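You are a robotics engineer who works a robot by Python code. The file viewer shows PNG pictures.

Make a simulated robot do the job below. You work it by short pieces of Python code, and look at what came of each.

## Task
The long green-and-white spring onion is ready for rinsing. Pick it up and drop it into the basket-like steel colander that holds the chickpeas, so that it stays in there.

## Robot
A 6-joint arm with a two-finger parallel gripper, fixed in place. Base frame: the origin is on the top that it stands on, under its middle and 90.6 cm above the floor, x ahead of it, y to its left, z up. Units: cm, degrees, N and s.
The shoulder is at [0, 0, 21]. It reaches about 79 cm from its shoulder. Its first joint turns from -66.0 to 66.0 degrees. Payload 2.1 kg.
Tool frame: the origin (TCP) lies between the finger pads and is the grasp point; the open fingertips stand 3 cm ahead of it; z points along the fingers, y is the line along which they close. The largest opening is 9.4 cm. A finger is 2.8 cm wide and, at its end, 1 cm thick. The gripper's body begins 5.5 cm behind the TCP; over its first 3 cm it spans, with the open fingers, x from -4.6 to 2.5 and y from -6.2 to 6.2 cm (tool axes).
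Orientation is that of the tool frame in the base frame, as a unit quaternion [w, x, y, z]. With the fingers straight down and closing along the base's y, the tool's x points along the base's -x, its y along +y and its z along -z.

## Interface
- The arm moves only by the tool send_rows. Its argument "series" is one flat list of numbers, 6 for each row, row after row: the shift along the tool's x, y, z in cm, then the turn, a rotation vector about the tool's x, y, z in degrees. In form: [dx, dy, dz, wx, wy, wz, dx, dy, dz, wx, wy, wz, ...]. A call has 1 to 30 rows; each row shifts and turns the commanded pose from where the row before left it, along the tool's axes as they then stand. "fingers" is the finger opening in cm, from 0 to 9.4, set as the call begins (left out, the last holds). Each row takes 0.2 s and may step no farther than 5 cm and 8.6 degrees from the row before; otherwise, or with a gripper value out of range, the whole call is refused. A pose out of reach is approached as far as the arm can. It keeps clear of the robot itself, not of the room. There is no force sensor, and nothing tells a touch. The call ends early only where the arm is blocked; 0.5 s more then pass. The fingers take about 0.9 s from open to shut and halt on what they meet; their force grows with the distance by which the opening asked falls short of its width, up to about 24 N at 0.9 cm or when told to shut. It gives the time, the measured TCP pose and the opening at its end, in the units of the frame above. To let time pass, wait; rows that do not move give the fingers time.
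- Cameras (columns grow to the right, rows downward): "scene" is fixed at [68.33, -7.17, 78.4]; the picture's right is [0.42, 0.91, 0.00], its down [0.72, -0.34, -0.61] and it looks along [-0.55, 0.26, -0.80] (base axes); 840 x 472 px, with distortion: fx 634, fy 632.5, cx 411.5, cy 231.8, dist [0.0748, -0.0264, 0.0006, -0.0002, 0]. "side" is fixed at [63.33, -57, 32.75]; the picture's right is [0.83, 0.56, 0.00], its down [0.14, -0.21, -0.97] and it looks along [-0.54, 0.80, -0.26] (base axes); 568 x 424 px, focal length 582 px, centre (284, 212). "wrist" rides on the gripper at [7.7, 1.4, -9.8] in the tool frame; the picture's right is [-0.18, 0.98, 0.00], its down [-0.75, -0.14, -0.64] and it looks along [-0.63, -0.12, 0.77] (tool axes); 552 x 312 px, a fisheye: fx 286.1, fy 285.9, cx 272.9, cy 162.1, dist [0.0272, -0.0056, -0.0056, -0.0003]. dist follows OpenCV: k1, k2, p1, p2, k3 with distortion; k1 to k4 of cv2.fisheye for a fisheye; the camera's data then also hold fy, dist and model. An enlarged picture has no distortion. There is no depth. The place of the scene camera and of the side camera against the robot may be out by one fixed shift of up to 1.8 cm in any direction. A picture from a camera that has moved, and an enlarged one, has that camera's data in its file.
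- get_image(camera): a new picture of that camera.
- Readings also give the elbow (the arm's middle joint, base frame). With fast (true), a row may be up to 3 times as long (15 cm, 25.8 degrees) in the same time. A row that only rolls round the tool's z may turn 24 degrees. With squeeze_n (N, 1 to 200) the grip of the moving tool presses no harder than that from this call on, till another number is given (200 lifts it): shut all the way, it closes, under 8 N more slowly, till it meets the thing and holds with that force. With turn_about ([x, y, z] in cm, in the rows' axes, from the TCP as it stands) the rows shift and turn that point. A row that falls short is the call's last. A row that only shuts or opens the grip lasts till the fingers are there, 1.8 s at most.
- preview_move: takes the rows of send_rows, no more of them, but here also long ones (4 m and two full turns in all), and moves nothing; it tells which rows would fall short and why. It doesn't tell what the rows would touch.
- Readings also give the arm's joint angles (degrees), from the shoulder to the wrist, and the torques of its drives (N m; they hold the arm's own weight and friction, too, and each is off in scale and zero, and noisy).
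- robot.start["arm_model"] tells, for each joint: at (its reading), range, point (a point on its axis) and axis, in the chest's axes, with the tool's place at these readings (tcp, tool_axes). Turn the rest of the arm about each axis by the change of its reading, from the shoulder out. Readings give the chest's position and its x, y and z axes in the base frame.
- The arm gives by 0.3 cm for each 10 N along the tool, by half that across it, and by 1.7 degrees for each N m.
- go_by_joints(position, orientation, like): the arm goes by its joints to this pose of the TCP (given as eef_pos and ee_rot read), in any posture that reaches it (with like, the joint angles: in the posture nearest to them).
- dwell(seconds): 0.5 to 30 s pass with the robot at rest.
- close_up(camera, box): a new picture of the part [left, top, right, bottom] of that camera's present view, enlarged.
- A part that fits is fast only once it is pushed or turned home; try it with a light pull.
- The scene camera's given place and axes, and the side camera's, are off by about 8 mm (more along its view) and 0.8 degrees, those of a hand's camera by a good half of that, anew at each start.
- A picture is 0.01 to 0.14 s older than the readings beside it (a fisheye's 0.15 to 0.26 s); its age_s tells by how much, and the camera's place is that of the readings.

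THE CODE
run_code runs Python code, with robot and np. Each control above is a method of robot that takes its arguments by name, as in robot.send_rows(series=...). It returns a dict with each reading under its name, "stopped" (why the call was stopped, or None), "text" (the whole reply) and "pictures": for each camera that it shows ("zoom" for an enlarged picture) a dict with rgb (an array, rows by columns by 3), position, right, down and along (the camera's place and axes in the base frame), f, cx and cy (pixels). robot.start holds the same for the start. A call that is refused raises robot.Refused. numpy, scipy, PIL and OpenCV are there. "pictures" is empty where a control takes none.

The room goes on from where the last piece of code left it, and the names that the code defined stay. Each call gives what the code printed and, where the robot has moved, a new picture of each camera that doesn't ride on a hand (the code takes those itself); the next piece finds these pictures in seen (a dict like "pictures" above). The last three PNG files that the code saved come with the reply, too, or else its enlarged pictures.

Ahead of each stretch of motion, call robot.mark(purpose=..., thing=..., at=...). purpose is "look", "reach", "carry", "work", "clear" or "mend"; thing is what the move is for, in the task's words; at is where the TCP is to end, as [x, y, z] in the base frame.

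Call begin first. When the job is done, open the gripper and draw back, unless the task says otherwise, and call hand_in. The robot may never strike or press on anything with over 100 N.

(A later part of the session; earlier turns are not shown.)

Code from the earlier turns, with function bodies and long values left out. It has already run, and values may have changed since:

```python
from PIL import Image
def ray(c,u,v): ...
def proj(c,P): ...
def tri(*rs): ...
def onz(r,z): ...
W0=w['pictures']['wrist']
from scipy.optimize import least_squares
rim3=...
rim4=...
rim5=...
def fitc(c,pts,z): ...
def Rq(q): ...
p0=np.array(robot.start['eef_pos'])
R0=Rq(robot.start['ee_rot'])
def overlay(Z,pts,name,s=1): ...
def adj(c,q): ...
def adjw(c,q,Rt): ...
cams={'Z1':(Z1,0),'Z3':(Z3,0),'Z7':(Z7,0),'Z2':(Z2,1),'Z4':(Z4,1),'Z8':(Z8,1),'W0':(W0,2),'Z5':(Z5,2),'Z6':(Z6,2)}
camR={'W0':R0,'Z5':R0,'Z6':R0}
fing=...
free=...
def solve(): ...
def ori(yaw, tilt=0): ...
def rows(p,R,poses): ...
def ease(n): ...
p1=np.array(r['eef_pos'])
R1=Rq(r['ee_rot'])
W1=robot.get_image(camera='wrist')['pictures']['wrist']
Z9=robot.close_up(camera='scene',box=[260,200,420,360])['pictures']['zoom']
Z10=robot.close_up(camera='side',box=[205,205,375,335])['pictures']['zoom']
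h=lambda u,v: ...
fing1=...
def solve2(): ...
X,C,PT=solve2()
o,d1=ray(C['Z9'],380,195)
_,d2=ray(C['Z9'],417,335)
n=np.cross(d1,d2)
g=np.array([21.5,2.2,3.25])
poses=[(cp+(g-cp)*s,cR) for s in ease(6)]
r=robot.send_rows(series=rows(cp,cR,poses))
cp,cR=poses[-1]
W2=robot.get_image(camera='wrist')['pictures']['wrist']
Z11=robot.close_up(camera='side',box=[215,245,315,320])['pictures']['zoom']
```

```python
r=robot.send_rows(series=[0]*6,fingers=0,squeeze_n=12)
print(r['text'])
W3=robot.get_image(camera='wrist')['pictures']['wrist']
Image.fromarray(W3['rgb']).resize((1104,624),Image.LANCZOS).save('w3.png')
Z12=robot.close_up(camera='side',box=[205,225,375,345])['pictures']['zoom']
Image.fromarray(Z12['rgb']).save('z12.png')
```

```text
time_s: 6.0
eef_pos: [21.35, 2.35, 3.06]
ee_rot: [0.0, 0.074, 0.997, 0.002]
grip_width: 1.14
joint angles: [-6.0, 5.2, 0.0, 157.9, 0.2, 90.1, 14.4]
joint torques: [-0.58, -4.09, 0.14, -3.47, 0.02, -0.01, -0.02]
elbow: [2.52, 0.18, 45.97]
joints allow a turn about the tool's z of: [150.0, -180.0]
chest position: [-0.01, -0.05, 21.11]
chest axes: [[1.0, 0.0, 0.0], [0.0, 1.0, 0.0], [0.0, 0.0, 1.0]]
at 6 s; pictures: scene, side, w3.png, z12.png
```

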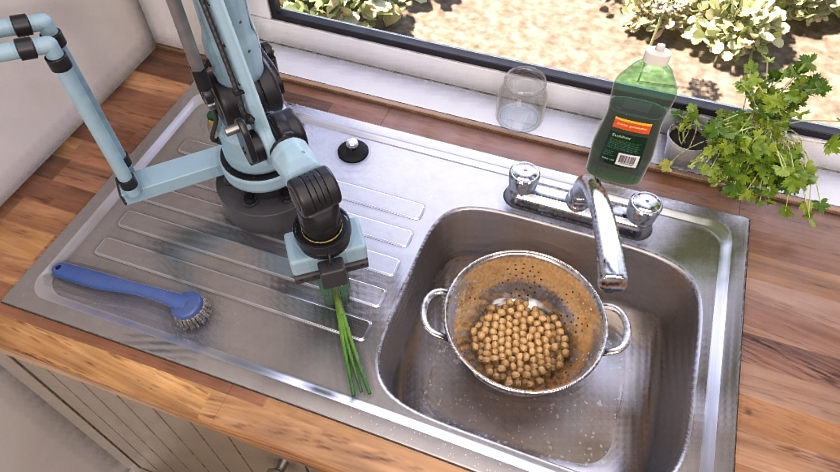

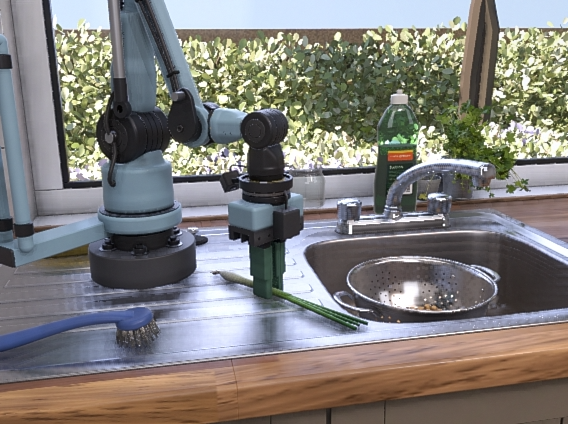

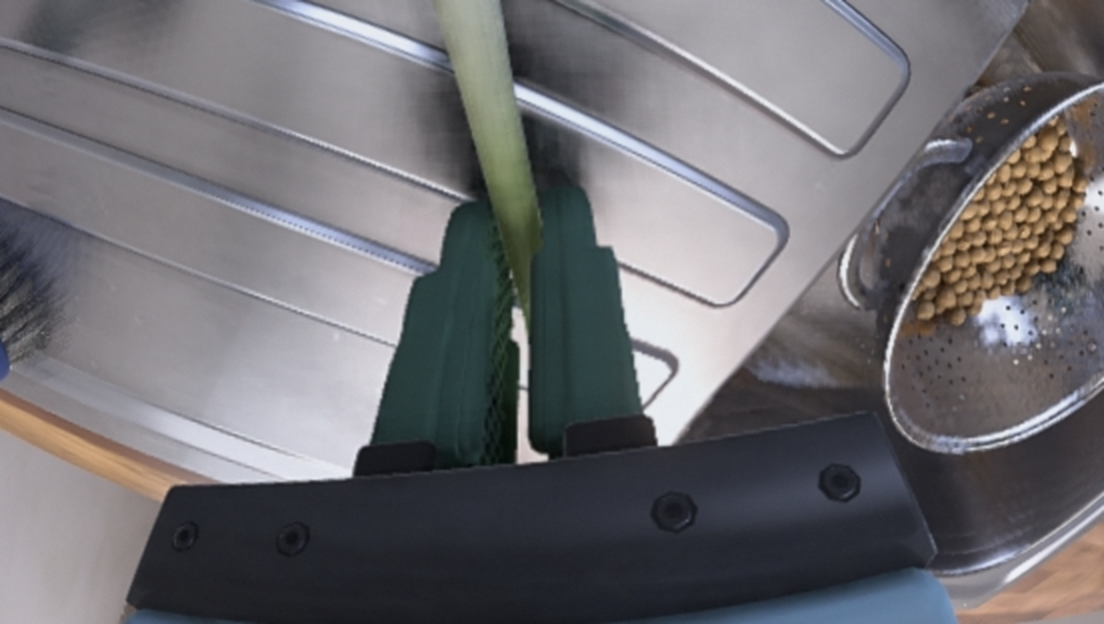

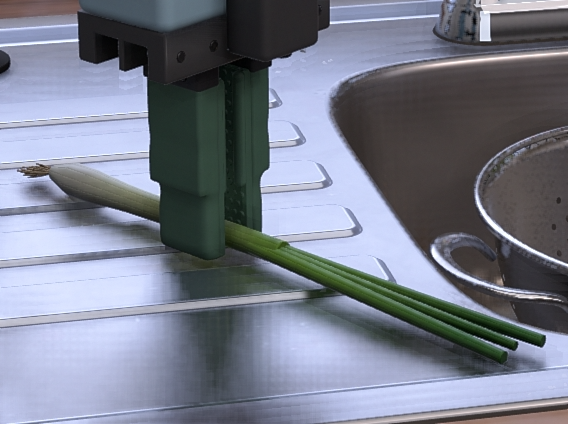

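```python
S0=adj(robot.start['pictures']['scene'],X[:6]);D0=adj(robot.start['pictures']['side'],X[6:12])
tb=tri(ray(S0,578,197),ray(D0,393,211))[0];te=tri(ray(C['Z3'],637,158),ray(C['Z4'],412,84))[0]
n=np.cross(te-tb,[0,0,1]);tap=[]
for uv in [(197,150),(200,110),(215,78),(250,52),(300,40),(350,38),(400,44),(422,50),(412,78)]:
    o,d=ray(C['Z4'],*uv);tap.append(o+d*((tb-o)@n)/(d@n))
tap=np.array(tap);print(tap.round(1))
tapd=np.concatenate([np.linspace(a,b,6) for a,b in zip(tap[:-1],tap[1:])])
def boxd(P,lo,hi): return np.linalg.norm(np.maximum(np.maximum(np.array(lo)-P,P-np.array(hi)),0),axis=1).min()
def tapclear(p,R):
    T=(tapd-p)@R
    return min(boxd(T,[-5.5,-6.3,-13],[3,6.3,-5]),boxd(T,[-4.5,-4.5,-24],[4.5,4.5,-13]),boxd(T,[0,-2,-14],[11,4.5,-7]))-1.8
cc=X[18:20]
Rf=ori(10,21);rootT=np.array([10,0,2.6])
rootF=np.r_[cc-6.3*np.array([np.cos(np.radians(10)),np.sin(np.radians(10))]),-9.0]
pf=rootF-Rf@rootT+[0,0,.2];print('final',pf)
hov=np.array([35.6,24.6,3.6])
ctrl=[cp,cp+[0,0,8],np.array([32,16,10.5]),hov]
def bez(c,s):
    c=[np.array(v,float) for v in c]
    while len(c)>1:c=[a*(1-s)+b*s for a,b in zip(c[:-1],c[1:])]
    return c[0]
sm=lambda t:(lambda u:u*u*(3-2*u))(np.clip(t,0,1))
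poses=[]
for s in ease(16):
    k=sm((s-.12)/.88);poses.append((bez(ctrl,s),ori(-8.4+18.4*k,21*k)))
for p,R in poses+[(hov+(pf-hov)*s,Rf) for s in(.25,.5,.75,1)]:
    rt=p+R@[11.2,0,2.7];tp=p+R@[-15.5,0,2.8]
    print(p.round(1),'root',rt.round(1),'r %.1f'%np.linalg.norm(rt[:2]-cc),'tip',tp.round(1),'tap %.1f'%tapclear(p,R))
print(robot.preview_move(series=rows(cp,cR,poses+[(pf,Rf)]))['text'])
print(np.abs(np.array(rows(cp,cR,poses)).reshape(-1,6)).max(0))
```

```text
[[22.7 41.7  2.3]
 [22.8 41.7  5.6]
 [24.3 40.8  8.6]
 [27.8 38.9 11.3]
 [32.5 36.4 13.1]
 [36.7 34.  14.1]
 [40.7 31.8 14.5]
 [42.4 30.9 14.4]
 [41.8 31.2 12.4]]
final [36.40244642 26.56859075 -2.7890114 ]
[21.5  2.2  3.5] root [10.4  3.8  0.8] r 32.7 tip [36.8 -0.1  0.7] tap 25.6
[21.6  2.3  4.2] root [10.5  3.9  1.5] r 32.6 tip [36.9  0.   1.4] tap 25.5
[21.8  2.5  5.2] root [10.7  4.2  2.5] r 32.3 tip [37.1  0.3  2.4] tap 25.2
[22.2  3.1  6.4] root [11.1  4.8  3.6] r 31.6 tip [37.5  0.9  3.6] tap 24.4
[23.   4.2  7.4] root [11.9  5.7  4.6] r 30.4 tip [38.4  2.1  4.9] tap 23.1
[24.1  5.7  8.3] root [13.1  6.9  5.1] r 28.7 tip [39.6  4.1  6.2] tap 21.2
[25.5  7.8  8.8] root [14.7  8.5  5.1] r 26.5 tip [41.2  6.7  7.5] tap 18.7
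[27.2 10.2  9. ] root [16.5 10.4  4.7] r 23.8 tip [42.9  9.9  8.5] tap 15.9
[29.  12.8  8.8] root [18.5 12.5  3.9] r 20.9 tip [44.7 13.3  9.2] tap 12.9
[30.7 15.5  8.2] root [20.6 14.7  2.7] r 18.0 tip [46.3 16.7  9.5] tap 9.9
[32.2 18.   7.4] root [22.4 16.8  1.5] r 15.2 tip [47.7 19.9  9.3] tap 7.1
[33.5 20.3  6.4] root [23.9 18.8  0.1] r 12.8 tip [48.9 22.6  8.8] tap 4.8
[34.4 22.1  5.4] root [25.  20.5 -1.1] r 10.9 tip [49.7 24.6  8.1] tap 3.1
[35.1 23.5  4.5] root [25.7 21.8 -2.1] r 9.6 tip [50.4 26.1  7.4] tap 1.9
[35.5 24.3  3.8] root [26.1 22.7 -2.7] r 8.9 tip [50.7 27.   6.8] tap 1.1
[35.6 24.6  3.6] root [26.3 23.  -2.9] r 8.7 tip [50.8 27.3  6.5] tap 0.9
[35.8 25.1  2. ] root [26.5 23.4 -4.5] r 8.3 tip [51.  27.8  4.9] tap 0.7
[36.  25.6  0.4] root [26.7 23.9 -6.1] r 8.0 tip [51.2 28.3  3.3] tap 0.6
[36.2 26.1 -1.2] root [26.9 24.4 -7.7] r 7.7 tip [51.4 28.8  1.7] tap 0.5
[36.4 26.6 -2.8] root [27.1 24.9 -9.3] r 7.4 tip [51.6 29.3  0.2] tap 1.3
every row is in reach
[1.65395038 2.66113598 1.41458707 0.62815309 3.32205024 2.86730842]
at 6 s; pictures: scene, side
```

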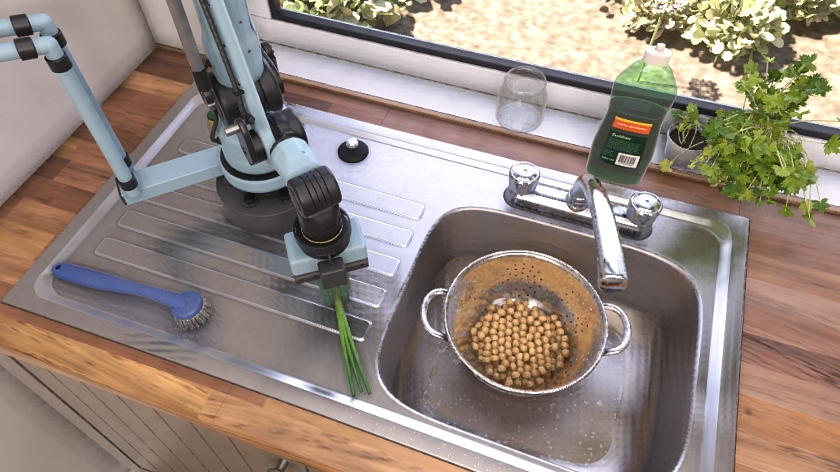

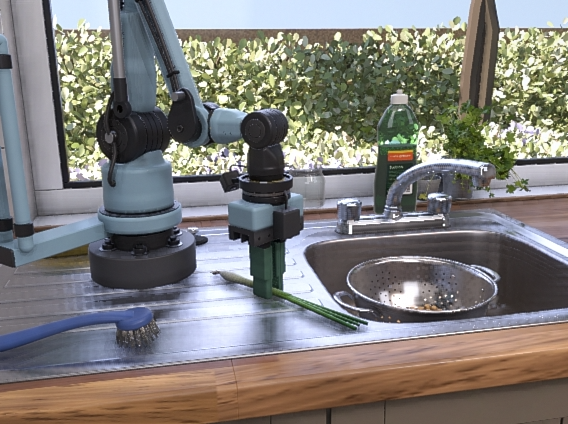

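```python
def tapclear2(p,R):
    T=(tapd-p)@R
    return min(boxd(T,[-3,-6.3,-13],[3,6.3,-5]),boxd(T,[-5.2,-2.5,-13],[3,2.5,-5]),boxd(T,[-4.2,-4.2,-24],[4.2,4.2,-13]),boxd(T,[0,-2,-14],[11,4.5,-7]))-1.7
for yw in (10,20,25,30):
    Rf=ori(yw,22)
    rootF=np.r_[cc-6.3*np.array([np.cos(np.radians(yw)),np.sin(np.radians(yw))]),-9.1]
    pf=rootF-Rf@rootT+[0,-.3,.2]
    hov=pf+[-.2,-4.2,6.2]
    print(yw,pf.round(1),[(round(tapclear(hov+(pf-hov)*s,Rf),1),round(tapclear2(hov+(pf-hov)*s,Rf),1)) for s in(0,.25,.5,.75,1)])
yw=25;Rf=ori(yw,22)
rootF=np.r_[cc-6.3*np.array([np.cos(np.radians(yw)),np.sin(np.radians(yw))]),-9.1]
pf=rootF-Rf@rootT+[0,-.3,.2];hov=pf+[-.1,-2.8,6.4]
ctrl=[cp,cp+[0,0,8],np.array([34,17,11.5]),hov]
poses=[]
for s in ease(16):
    k=sm((s-.12)/.88);poses.append((bez(ctrl,s),ori(-8.4+(yw+8.4)*k,22*k)))
for p,R in poses+[(hov+(pf-hov)*s,Rf) for s in(.25,.5,.75,1)]:
    rt=p+R@[11.2,0,2.7];tp=p+R@[-15.5,0,2.8]
    L=np.linspace(rt,tp,30)
    print(p.round(1),'root',rt.round(1),'r %.1f'%np.linalg.norm(rt[:2]-cc),'tip',tp.round(1),'tap %.1f %.1f'%(tapclear(p,R),tapclear2(p,R)),'onion-tap %.1f'%(np.linalg.norm(L[:,None]-tapd[None],axis=2).min()-1.7))
print(robot.preview_move(series=rows(cp,cR,poses+[(pf,Rf)]))['text'])
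print(np.abs(np.array(rows(cp,cR,poses)).reshape(-1,6)).max(0))
```

```text
10 [36.3 26.3 -2.7] [(np.float64(3.0), np.float64(4.7)), (np.float64(2.4), np.float64(4.1)), (np.float64(1.8), np.float64(3.5)), (np.float64(1.3), np.float64(3.0)), (np.float64(1.5), np.float64(3.0))]
20 [36.2 26.6 -2.7] [(np.float64(3.2), np.float64(5.2)), (np.float64(2.7), np.float64(4.7)), (np.float64(2.2), np.float64(4.2)), (np.float64(1.7), np.float64(3.7)), (np.float64(1.6), np.float64(3.5))]
25 [36.1 26.7 -2.7] [(np.float64(3.3), np.float64(5.4)), (np.float64(2.9), np.float64(5.0)), (np.float64(2.4), np.float64(4.5)), (np.float64(2.0), np.float64(4.1)), (np.float64(1.8), np.float64(3.8))]
30 [36.1 26.9 -2.7] [(np.float64(3.6), np.float64(5.4)), (np.float64(3.2), np.float64(5.3)), (np.float64(2.7), np.float64(4.9)), (np.float64(2.3), np.float64(4.5)), (np.float64(2.0), np.float64(4.1))]
[21.5  2.2  3.5] root [10.4  3.8  0.8] r 32.7 tip [36.8 -0.1  0.7] tap 25.6 26.5 onion-tap 32.1
[21.6  2.3  4.2] root [10.5  3.9  1.5] r 32.6 tip [36.9  0.   1.4] tap 25.5 26.5 onion-tap 31.7
[21.8  2.6  5.3] root [10.7  4.2  2.6] r 32.3 tip [37.1  0.3  2.5] tap 25.1 26.1 onion-tap 31.1
[22.3  3.2  6.4] root [11.2  4.8  3.7] r 31.5 tip [37.7  1.   3.7] tap 24.3 25.3 onion-tap 30.0
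[23.2  4.3  7.6] root [12.2  5.6  4.7] r 30.2 tip [38.7  2.4  5. ] tap 22.9 23.9 onion-tap 28.2
[24.5  5.9  8.5] root [13.5  6.7  5.3] r 28.5 tip [40.1  4.8  6.5] tap 20.8 21.9 onion-tap 25.4
[26.2  8.   9.1] root [15.3  8.   5.4] r 26.3 tip [41.9  8.   7.8] tap 18.1 19.4 onion-tap 22.0
[28.  10.5  9.4] root [17.4  9.6  5. ] r 23.8 tip [43.7 11.8  9. ] tap 15.2 16.7 onion-tap 18.1
[29.9 13.1  9.2] root [19.7 11.3  4.2] r 20.9 tip [45.4 15.9  9.8] tap 12.2 13.8 onion-tap 14.2
[31.7 15.7  8.7] root [22.  13.1  3.1] r 18.0 tip [46.8 19.8 10.1] tap 9.4 11.1 onion-tap 10.9
[33.2 18.1  7.8] root [24.  14.9  1.7] r 15.3 tip [47.9 23.3 10. ] tap 6.9 8.8 onion-tap 8.4
[34.4 20.2  6.7] root [25.5 16.6  0.3] r 13.0 tip [48.8 26.1  9.5] tap 4.8 6.9 onion-tap 6.9
[35.2 21.8  5.6] root [26.6 18.  -1. ] r 11.3 tip [49.4 28.1  8.7] tap 3.5 5.6 onion-tap 6.4
[35.7 23.   4.6] root [27.2 19.1 -2.1] r 10.1 tip [49.7 29.5  7.8] tap 2.7 4.8 onion-tap 6.6
[36.  23.7  3.9] root [27.5 19.8 -2.8] r 9.4 tip [49.9 30.2  7.1] tap 2.2 4.3 onion-tap 7.0
[36.  23.9  3.7] root [27.5 20.  -3. ] r 9.2 tip [50.  30.5  6.9] tap 2.1 4.2 onion-tap 7.1
[36.1 24.6  2.1] root [27.6 20.7 -4.6] r 8.7 tip [50.  31.2  5.3] tap 2.0 4.0 onion-tap 8.4
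[36.1 25.3  0.5] root [27.6 21.4 -6.2] r 8.3 tip [50.1 31.9  3.7] tap 1.8 3.9 onion-tap 9.7
[36.1 26.  -1.1] root [27.6 22.1 -7.8] r 7.9 tip [50.1 32.6  2.1] tap 1.6 3.7 onion-tap 11.1
[36.1 26.7 -2.7] root [27.6 22.8 -9.4] r 7.5 tip [50.1 33.3  0.5] tap 1.8 3.8 onion-tap 12.6
every row is in reach
[2.06798227 2.45658895 1.58085942 1.19300077 3.47852365 5.19700909]
at 6 s; pictures: scene, side
```

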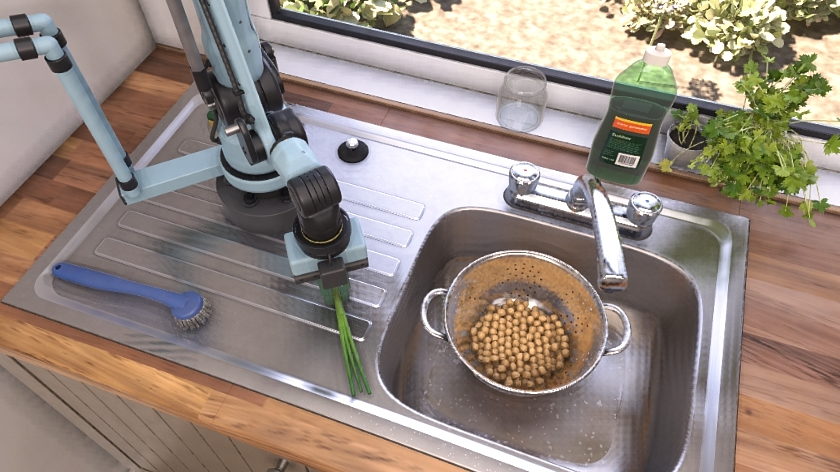

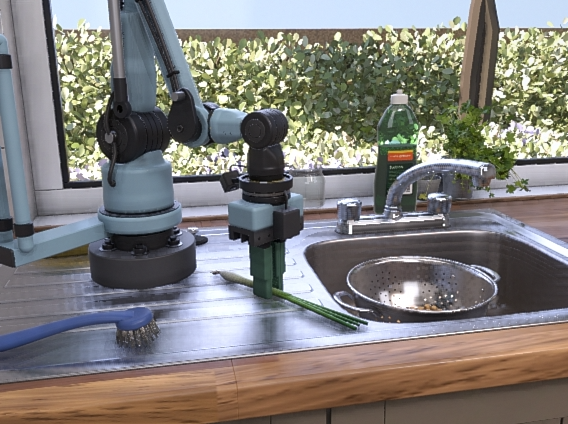

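```python
hov=pf+[-.3,-3.6,7.6]
ctrl=[cp,cp+[0,0,8],np.array([34,17,11.5]),hov]
poses=[]
for s in ease(16):
    k=sm((s-.12)/.88);poses.append((bez(ctrl,s),ori(-8.4+(yw+8.4)*k,22*k)))
print(min(tapclear2(*q) for q in poses))
robot.mark(purpose='carry',thing='spring onion',at=[float(v) for v in pf])
r=robot.send_rows(series=rows(cp,cR,poses))
cp,cR=poses[-1]
print(cp,r['text'])
p4=np.array(r['eef_pos']);R4=Rq(r['ee_rot'])
W4=robot.get_image(camera='wrist')['pictures']['wrist']
Image.fromarray(W4['rgb']).resize((1104,624),Image.LANCZOS).save('w4.png')
Z13=robot.close_up(camera='side',box=[310,140,560,330])['pictures']['zoom']
Z14=robot.close_up(camera='scene',box=[380,190,700,420])['pictures']['zoom']
Image.fromarray(Z13['rgb']).save('z13.png');Image.fromarray(Z14['rgb']).save('z14.png')
```

```text
4.562442403235638
[35.84104138 23.14755943  4.85674396] time_s: 9.7
eef_pos: [35.81, 23.45, 4.83]
ee_rot: [0.185, -0.216, 0.958, 0.041]
grip_width: 1.14
joint angles: [-34.6, 26.2, 0.0, 144.8, -3.8, 68.4, 10.0]
joint torques: [-0.72, -8.62, 0.14, -4.98, -0.03, -0.41, 0.02]
elbow: [9.07, 6.13, 43.72]
joints allow a turn about the tool's z of: [160.0, -180.0]
chest position: [-0.01, -0.05, 21.11]
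chest axes: [[1.0, 0.0, 0.0], [0.0, 1.0, 0.0], [0.0, 0.0, 1.0]]
at 10 s; pictures: scene, side, w4.png, z13.png, z14.png
```

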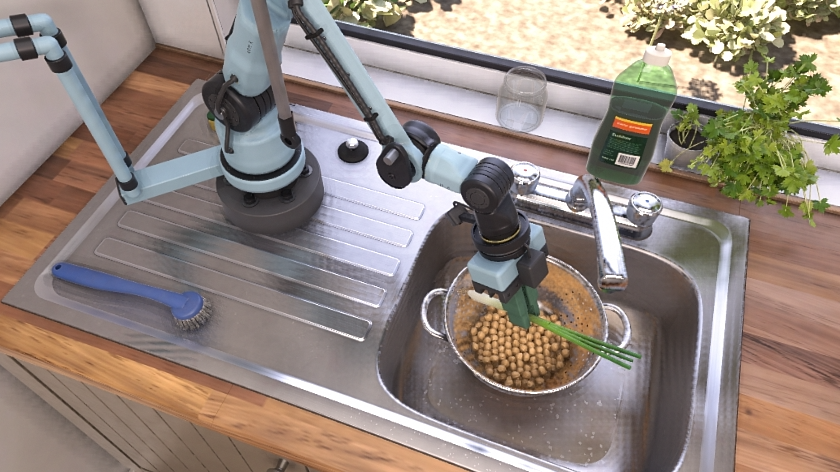

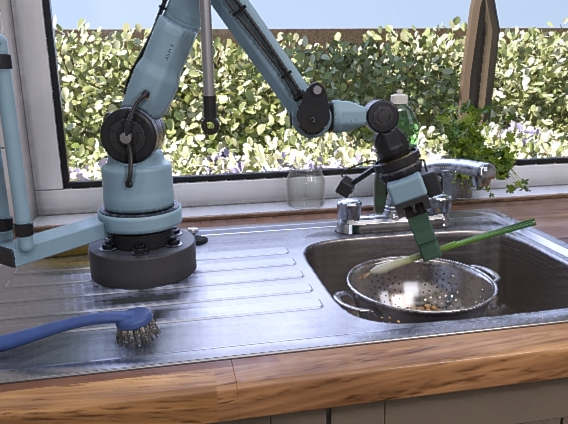

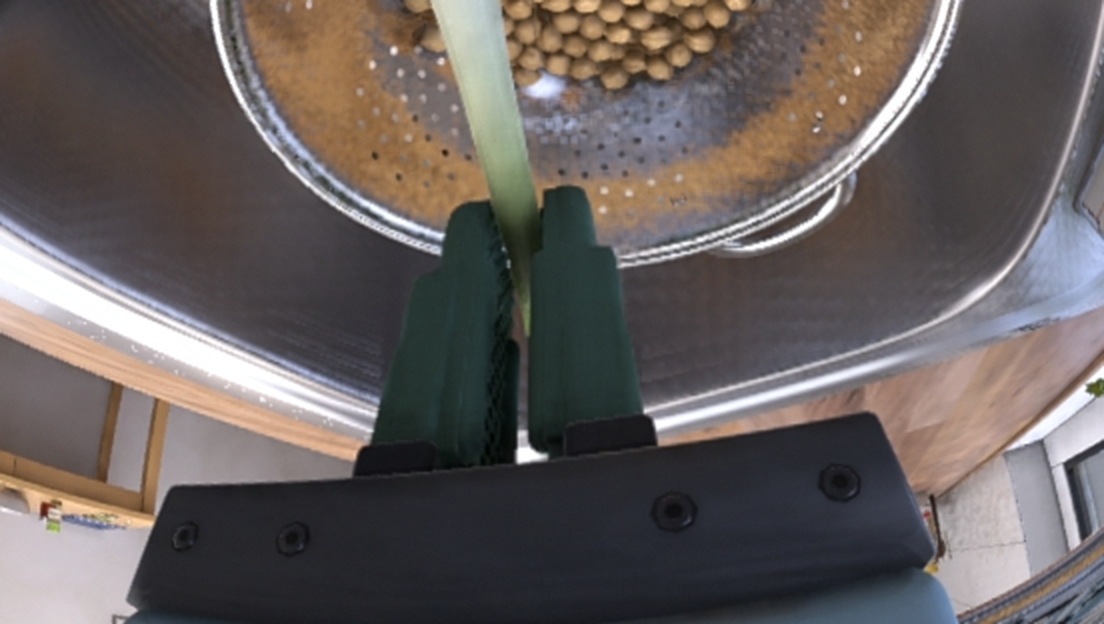

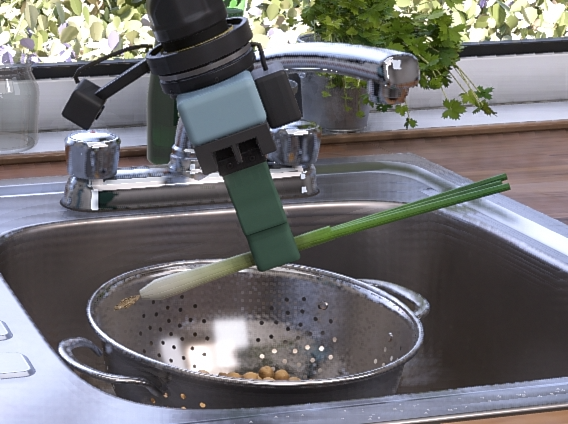

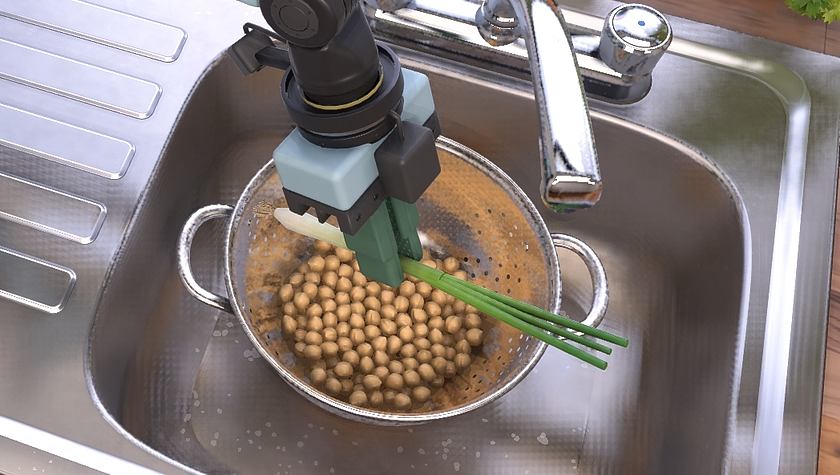

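```python
A=adj(Z14,X[:6]);B=adj(Z13,X[6:12]);Wc=adjw(W4,X[12:18],R4)
for n_,a,b in [('root',(275,212),(140,294)),('hair',(254,206),(116,307)),('fork',(442,275),(330,229)),('tipL',(606,366),(509,188)),('tipR',(627,343),(506,177))]:
    P,e=tri(ray(A,*a),ray(B,*b));T=R4.T@(P-p4);F=pf+Rf@T
    print(n_,P,e,'tool',T.round(2),'final',F.round(1),'r',np.linalg.norm(F[:2]-cc).round(1))
rimw=[h(*p) for p in [(214,10),(228,70),(270,140),(340,205),(420,246),(640,262),(720,246),(800,206),(880,140),(940,60),(958,10)]]
for z in(-4.5,-3.6,-2.8):print(z,fitc(Wc,rimw,z))
for p in [(432,48),(525,85),(615,88),(680,65),(725,25)]:
    P=onz(ray(Wc,*h(*p)),-10.5);print(P,np.linalg.norm(P[:2]-cc).round(1))
```

```text
root [28.54 19.96 -1.11] [0.02, 0.02] tool [ 9.7  -0.03  2.51] final [28.9 23.3 -8.7] r 6.2
hair [27.02 19.21 -2.13] [0.04, 0.04] tool [11.65 -0.05  2.83] final [27.3 22.6 -9.7] r 7.9
fork [39.79 25.44  4.12] [0.02, 0.02] tool [-3.87  0.09  2.31] final [40.1 28.7 -3.4] r 6.3
tipL [50.12 29.13  7.69] [0.03, 0.03] tool [-15.32  -1.01   3.06] final [50.5 32.3  0.2] r 17.3
tipR [49.53 30.99  7.89] [0.01, 0.01] tool [-15.64   0.92   2.97] final [49.9 34.2  0.4] r 17.5
-4.5 (array([35.1 , 26.71, 12.46]), np.float64(0.26))
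-3.6 (array([34.54, 26.35, 11.72]), np.float64(0.24))
-2.8 (array([34.03, 26.04, 11.06]), np.float64(0.23))
[ 40.15  21.26 -10.5 ] 7.6
[ 41.46  25.71 -10.5 ] 7.1
[ 40.68  29.84 -10.5 ] 7.3
[ 38.56  32.28 -10.5 ] 7.4
[ 35.85  33.27 -10.5 ] 7.2
at 10 s; pictures: none, as the robot has not moved
```

```python
pf2=pf+[.25,.05,-.1]
poses=[(cp+(pf2-cp)*s,cR) for s in ease(8)]
r=robot.send_rows(series=rows(cp,cR,poses))
cp,cR=poses[-1]
print(cp,r['text'])
W5=robot.get_image(camera='wrist')['pictures']['wrist']
Image.fromarray(W5['rgb']).resize((1104,624),Image.LANCZOS).save('w5.png')
Z15=robot.close_up(camera='side',box=[310,140,560,330])['pictures']['zoom']
Z16=robot.close_up(camera='scene',box=[380,190,700,420])['pictures']['zoom']
Image.fromarray(Z15['rgb']).save('z15.png');Image.fromarray(Z16['rgb']).save('z16.png')
```

```text
[36.39104138 26.79755943 -2.84325604] time_s: 11.6
eef_pos: [36.44, 27.02, -2.94]
ee_rot: [0.185, -0.215, 0.958, 0.041]
grip_width: 1.14
joint angles: [-38.8, 46.6, 0.0, 156.6, -5.5, 68.7, 14.5]
joint torques: [-0.64, -10.32, 0.16, -4.07, -0.04, -0.4, -0.03]
elbow: [14.43, 11.53, 38.3]
joints allow a turn about the tool's z of: [150.0, -180.0]
chest position: [-0.01, -0.05, 21.11]
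chest axes: [[1.0, 0.0, 0.0], [0.0, 1.0, 0.0], [0.0, 0.0, 1.0]]
at 12 s; pictures: scene, side, w5.png, z15.png, z16.png
```

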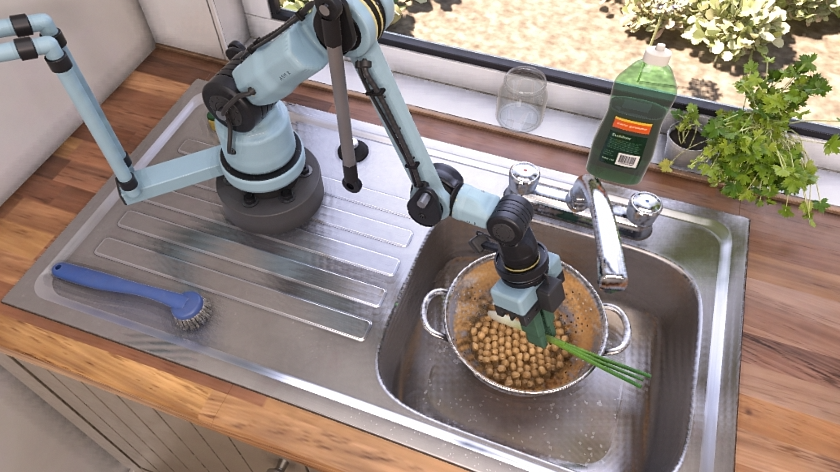

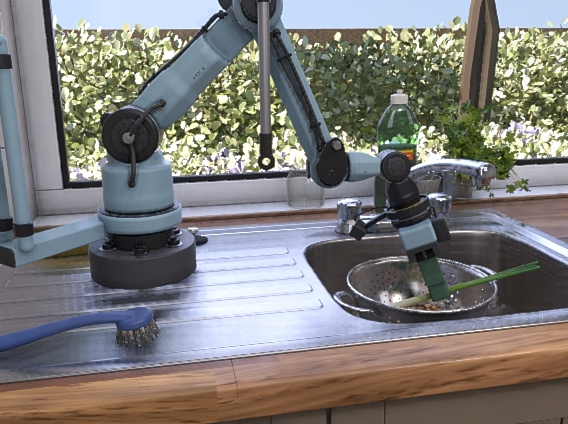

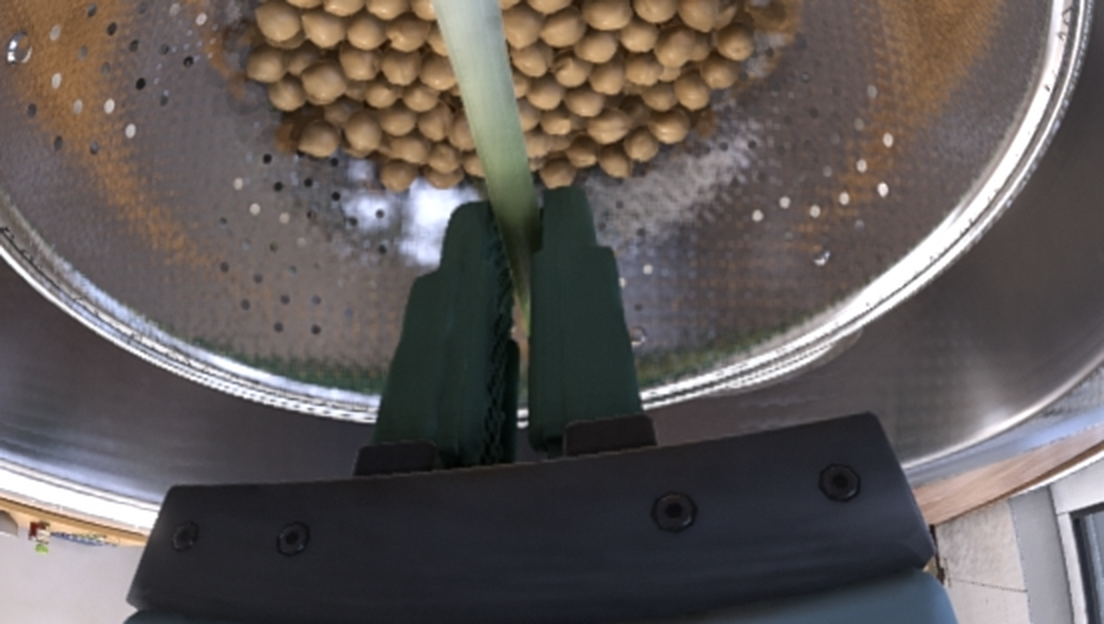

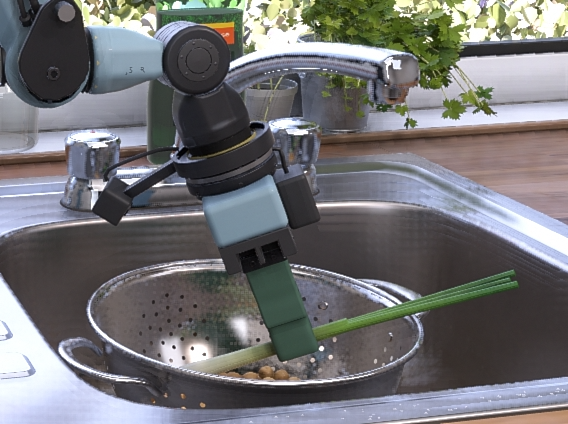

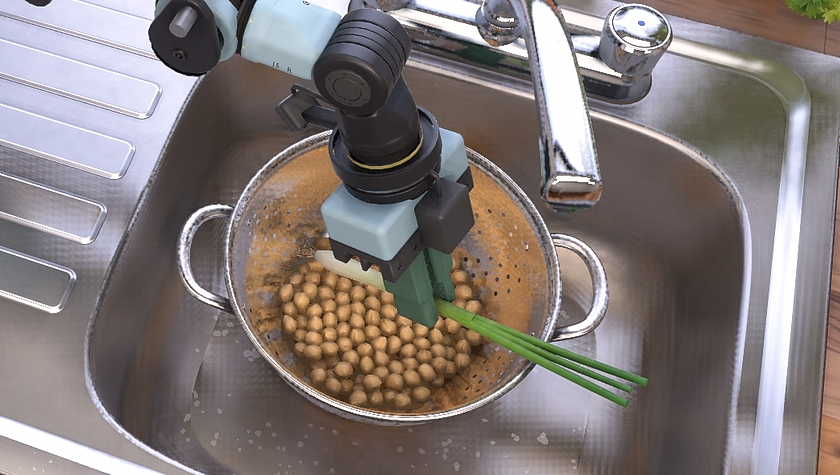

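```python
end=np.array([30.5,17.5,14.])
ctrl=[cp,cp+cR@[0,-.3,-6],np.array([33,21,8.5]),end]
poses=[(bez(ctrl,s),ori(25-15*sm((s-.25)/.75),22-14*sm((s-.25)/.75))) for s in ease(11)]
print([round(float(tapclear2(*q)),1) for q in poses])
assert min(tapclear2(*q) for q in poses)>3
print(robot.preview_move(series=rows(cp,cR,poses))['text'])
robot.mark(purpose='clear',thing='spring onion',at=[float(v) for v in end])
r=robot.send_rows(series=[0]*6,fingers=4.5)
print(r['grip_width'])
assert r['grip_width']>3.5
r=robot.send_rows(series=rows(cp,cR,poses))
cp,cR=poses[-1]
print(r['text'])
W6=robot.get_image(camera='wrist')['pictures']['wrist']
Image.fromarray(W6['rgb']).resize((1104,624),Image.LANCZOS).save('w6.png')
Z17=robot.close_up(camera='side',box=[310,140,560,330])['pictures']['zoom']
Z18=robot.close_up(camera='scene',box=[380,190,700,420])['pictures']['zoom']
Image.fromarray(Z17['rgb']).save('z17.png');Image.fromarray(Z18['rgb']).save('z18.png')
```

```text
[3.6, 3.6, 3.8, 4.2, 4.6, 5.1, 6.1, 7.6, 9.1, 10.2, 10.6]
every row is in reach
4.52
time_s: 15.2
eef_pos: [30.47, 17.43, 13.95]
ee_rot: [0.071, -0.089, 0.993, 0.006]
grip_width: 4.52
joint angles: [-31.6, 1.9, 0.0, 120.4, -3.1, 82.4, 21.5]
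joint torques: [-0.94, -6.78, 0.18, -6.59, -0.11, -0.1, 0.02]
elbow: [0.65, 0.31, 46.03]
joints allow a turn about the tool's z of: [150.0, -190.0]
chest position: [-0.01, -0.05, 21.11]
chest axes: [[1.0, 0.0, 0.0], [0.0, 1.0, 0.0], [0.0, 0.0, 1.0]]
at 16 s; pictures: scene, side, w6.png, z17.png, z18.png
```

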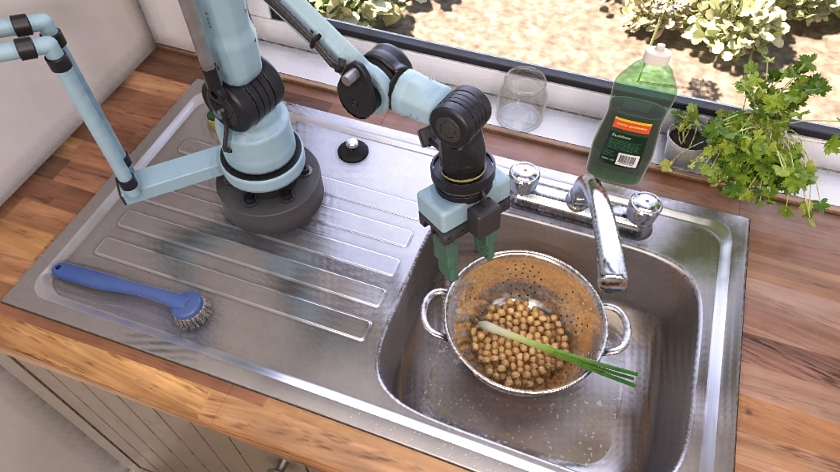

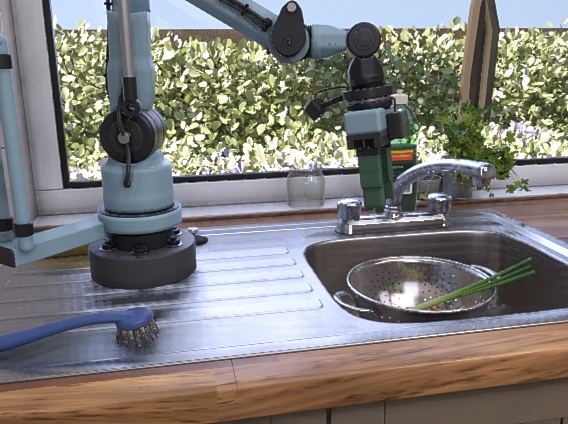

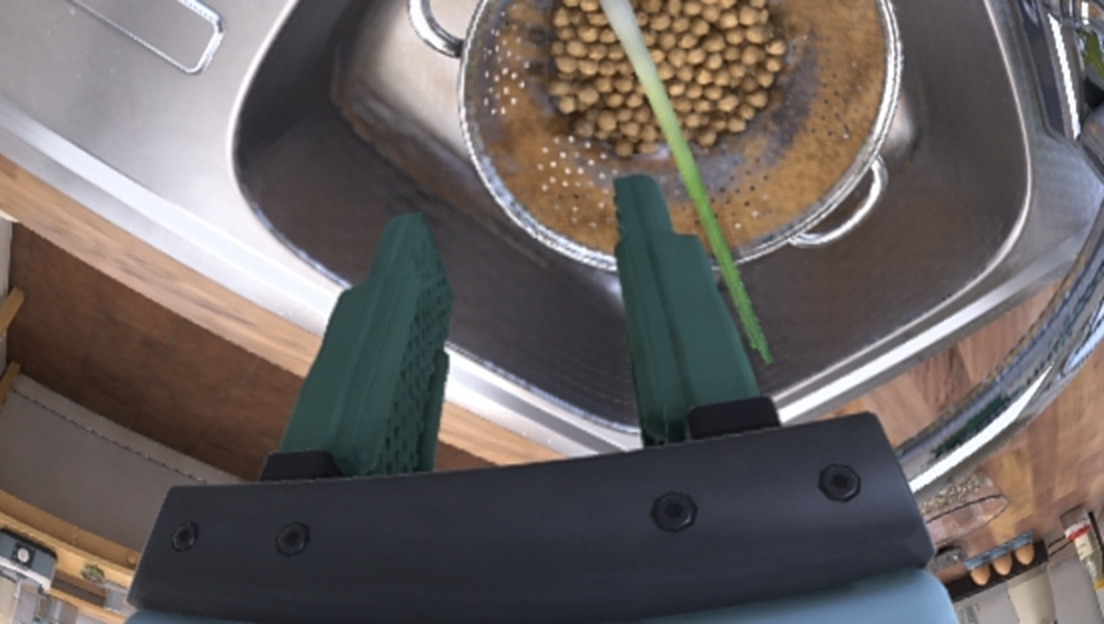

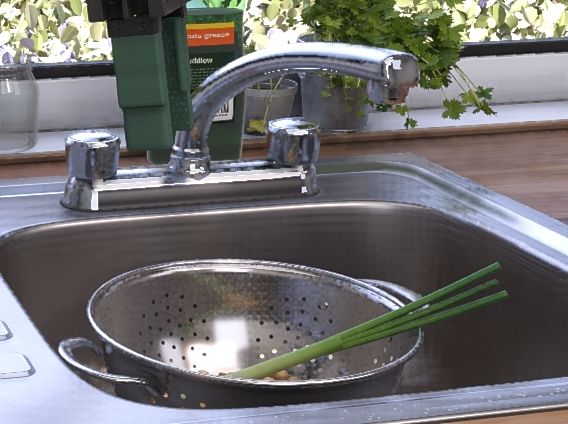

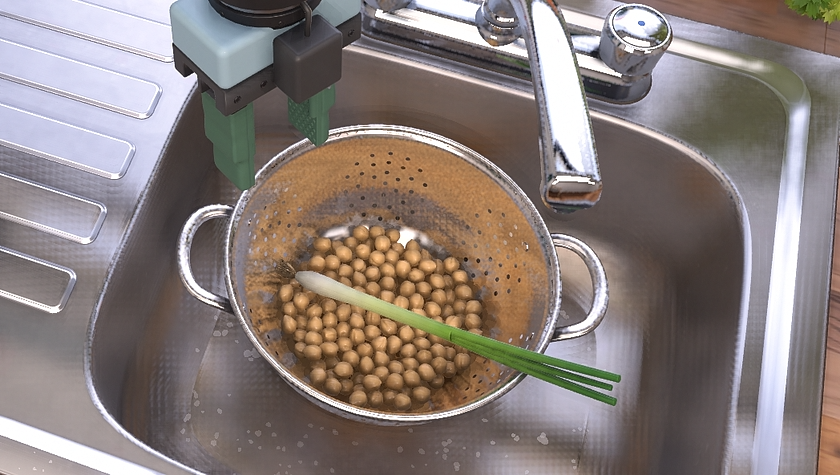

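```python
robot.dwell(seconds=2)
Z19=robot.close_up(camera='scene',box=[380,190,700,420])['pictures']['zoom']
Z20=robot.close_up(camera='side',box=[310,140,560,330])['pictures']['zoom']
Image.fromarray(Z19['rgb']).save('z19.png');Image.fromarray(Z20['rgb']).save('z20.png')
def gm(Z):
    a=Z['rgb'].astype(int);m=(a[...,1]>a[...,0]+20)&(a[...,1]>a[...,2]+25);m[:240]=0
    return np.argwhere(m).mean(0).round(1),m.sum()
print(gm(Z18),gm(Z19),gm(Z17),gm(Z20))
P,e=tri(ray(adj(Z19,X[:6]),452,336),ray(adj(Z20,X[6:12]),340,341));print('fork',P,e,np.linalg.norm(P[:2]-cc))
```

```text
(array([360.4, 527.1]), np.int64(3505)) (array([360.6, 527.4]), np.int64(3491)) (array([315.7, 407.9]), np.int64(3072)) (array([315.6, 408.3]), np.int64(3080))
fork [40.54 27.49 -4.64] [0.07, 0.07] 6.341558506675685
at 18 s; pictures: scene, side, z19.png, z20.png
```

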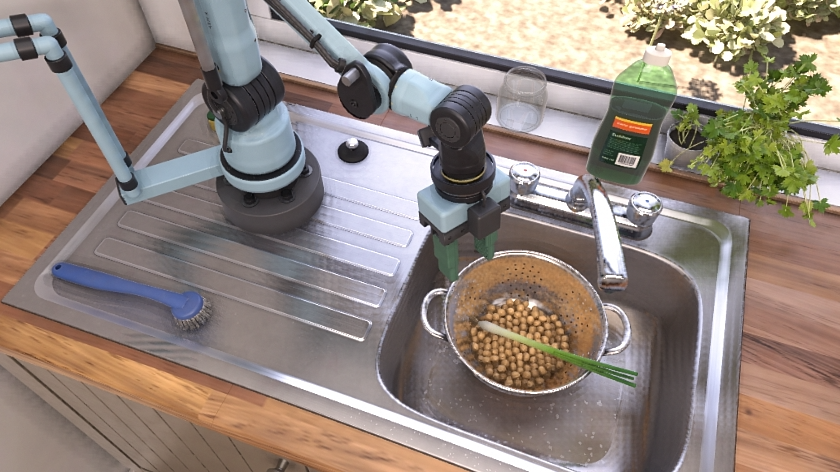

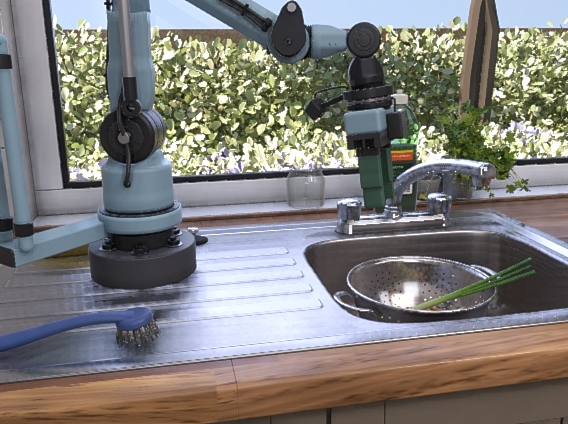

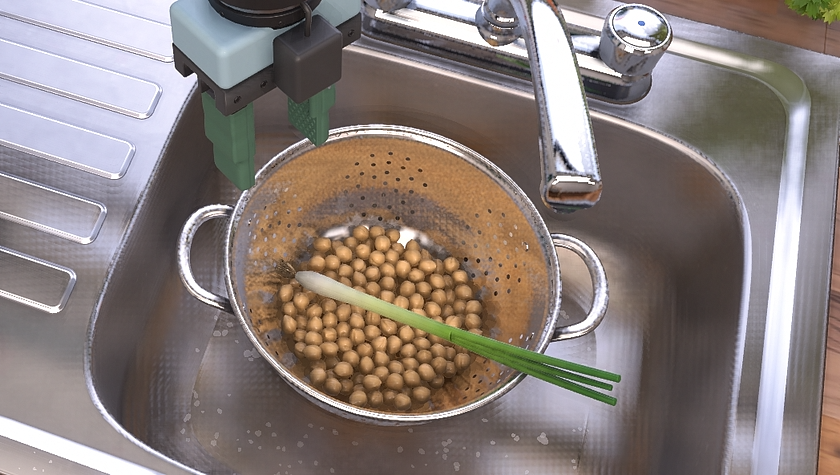

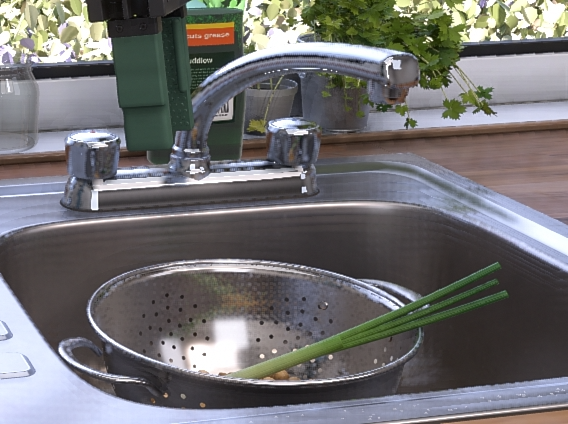

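Request:
hand_in()

```text
Handed in.
```

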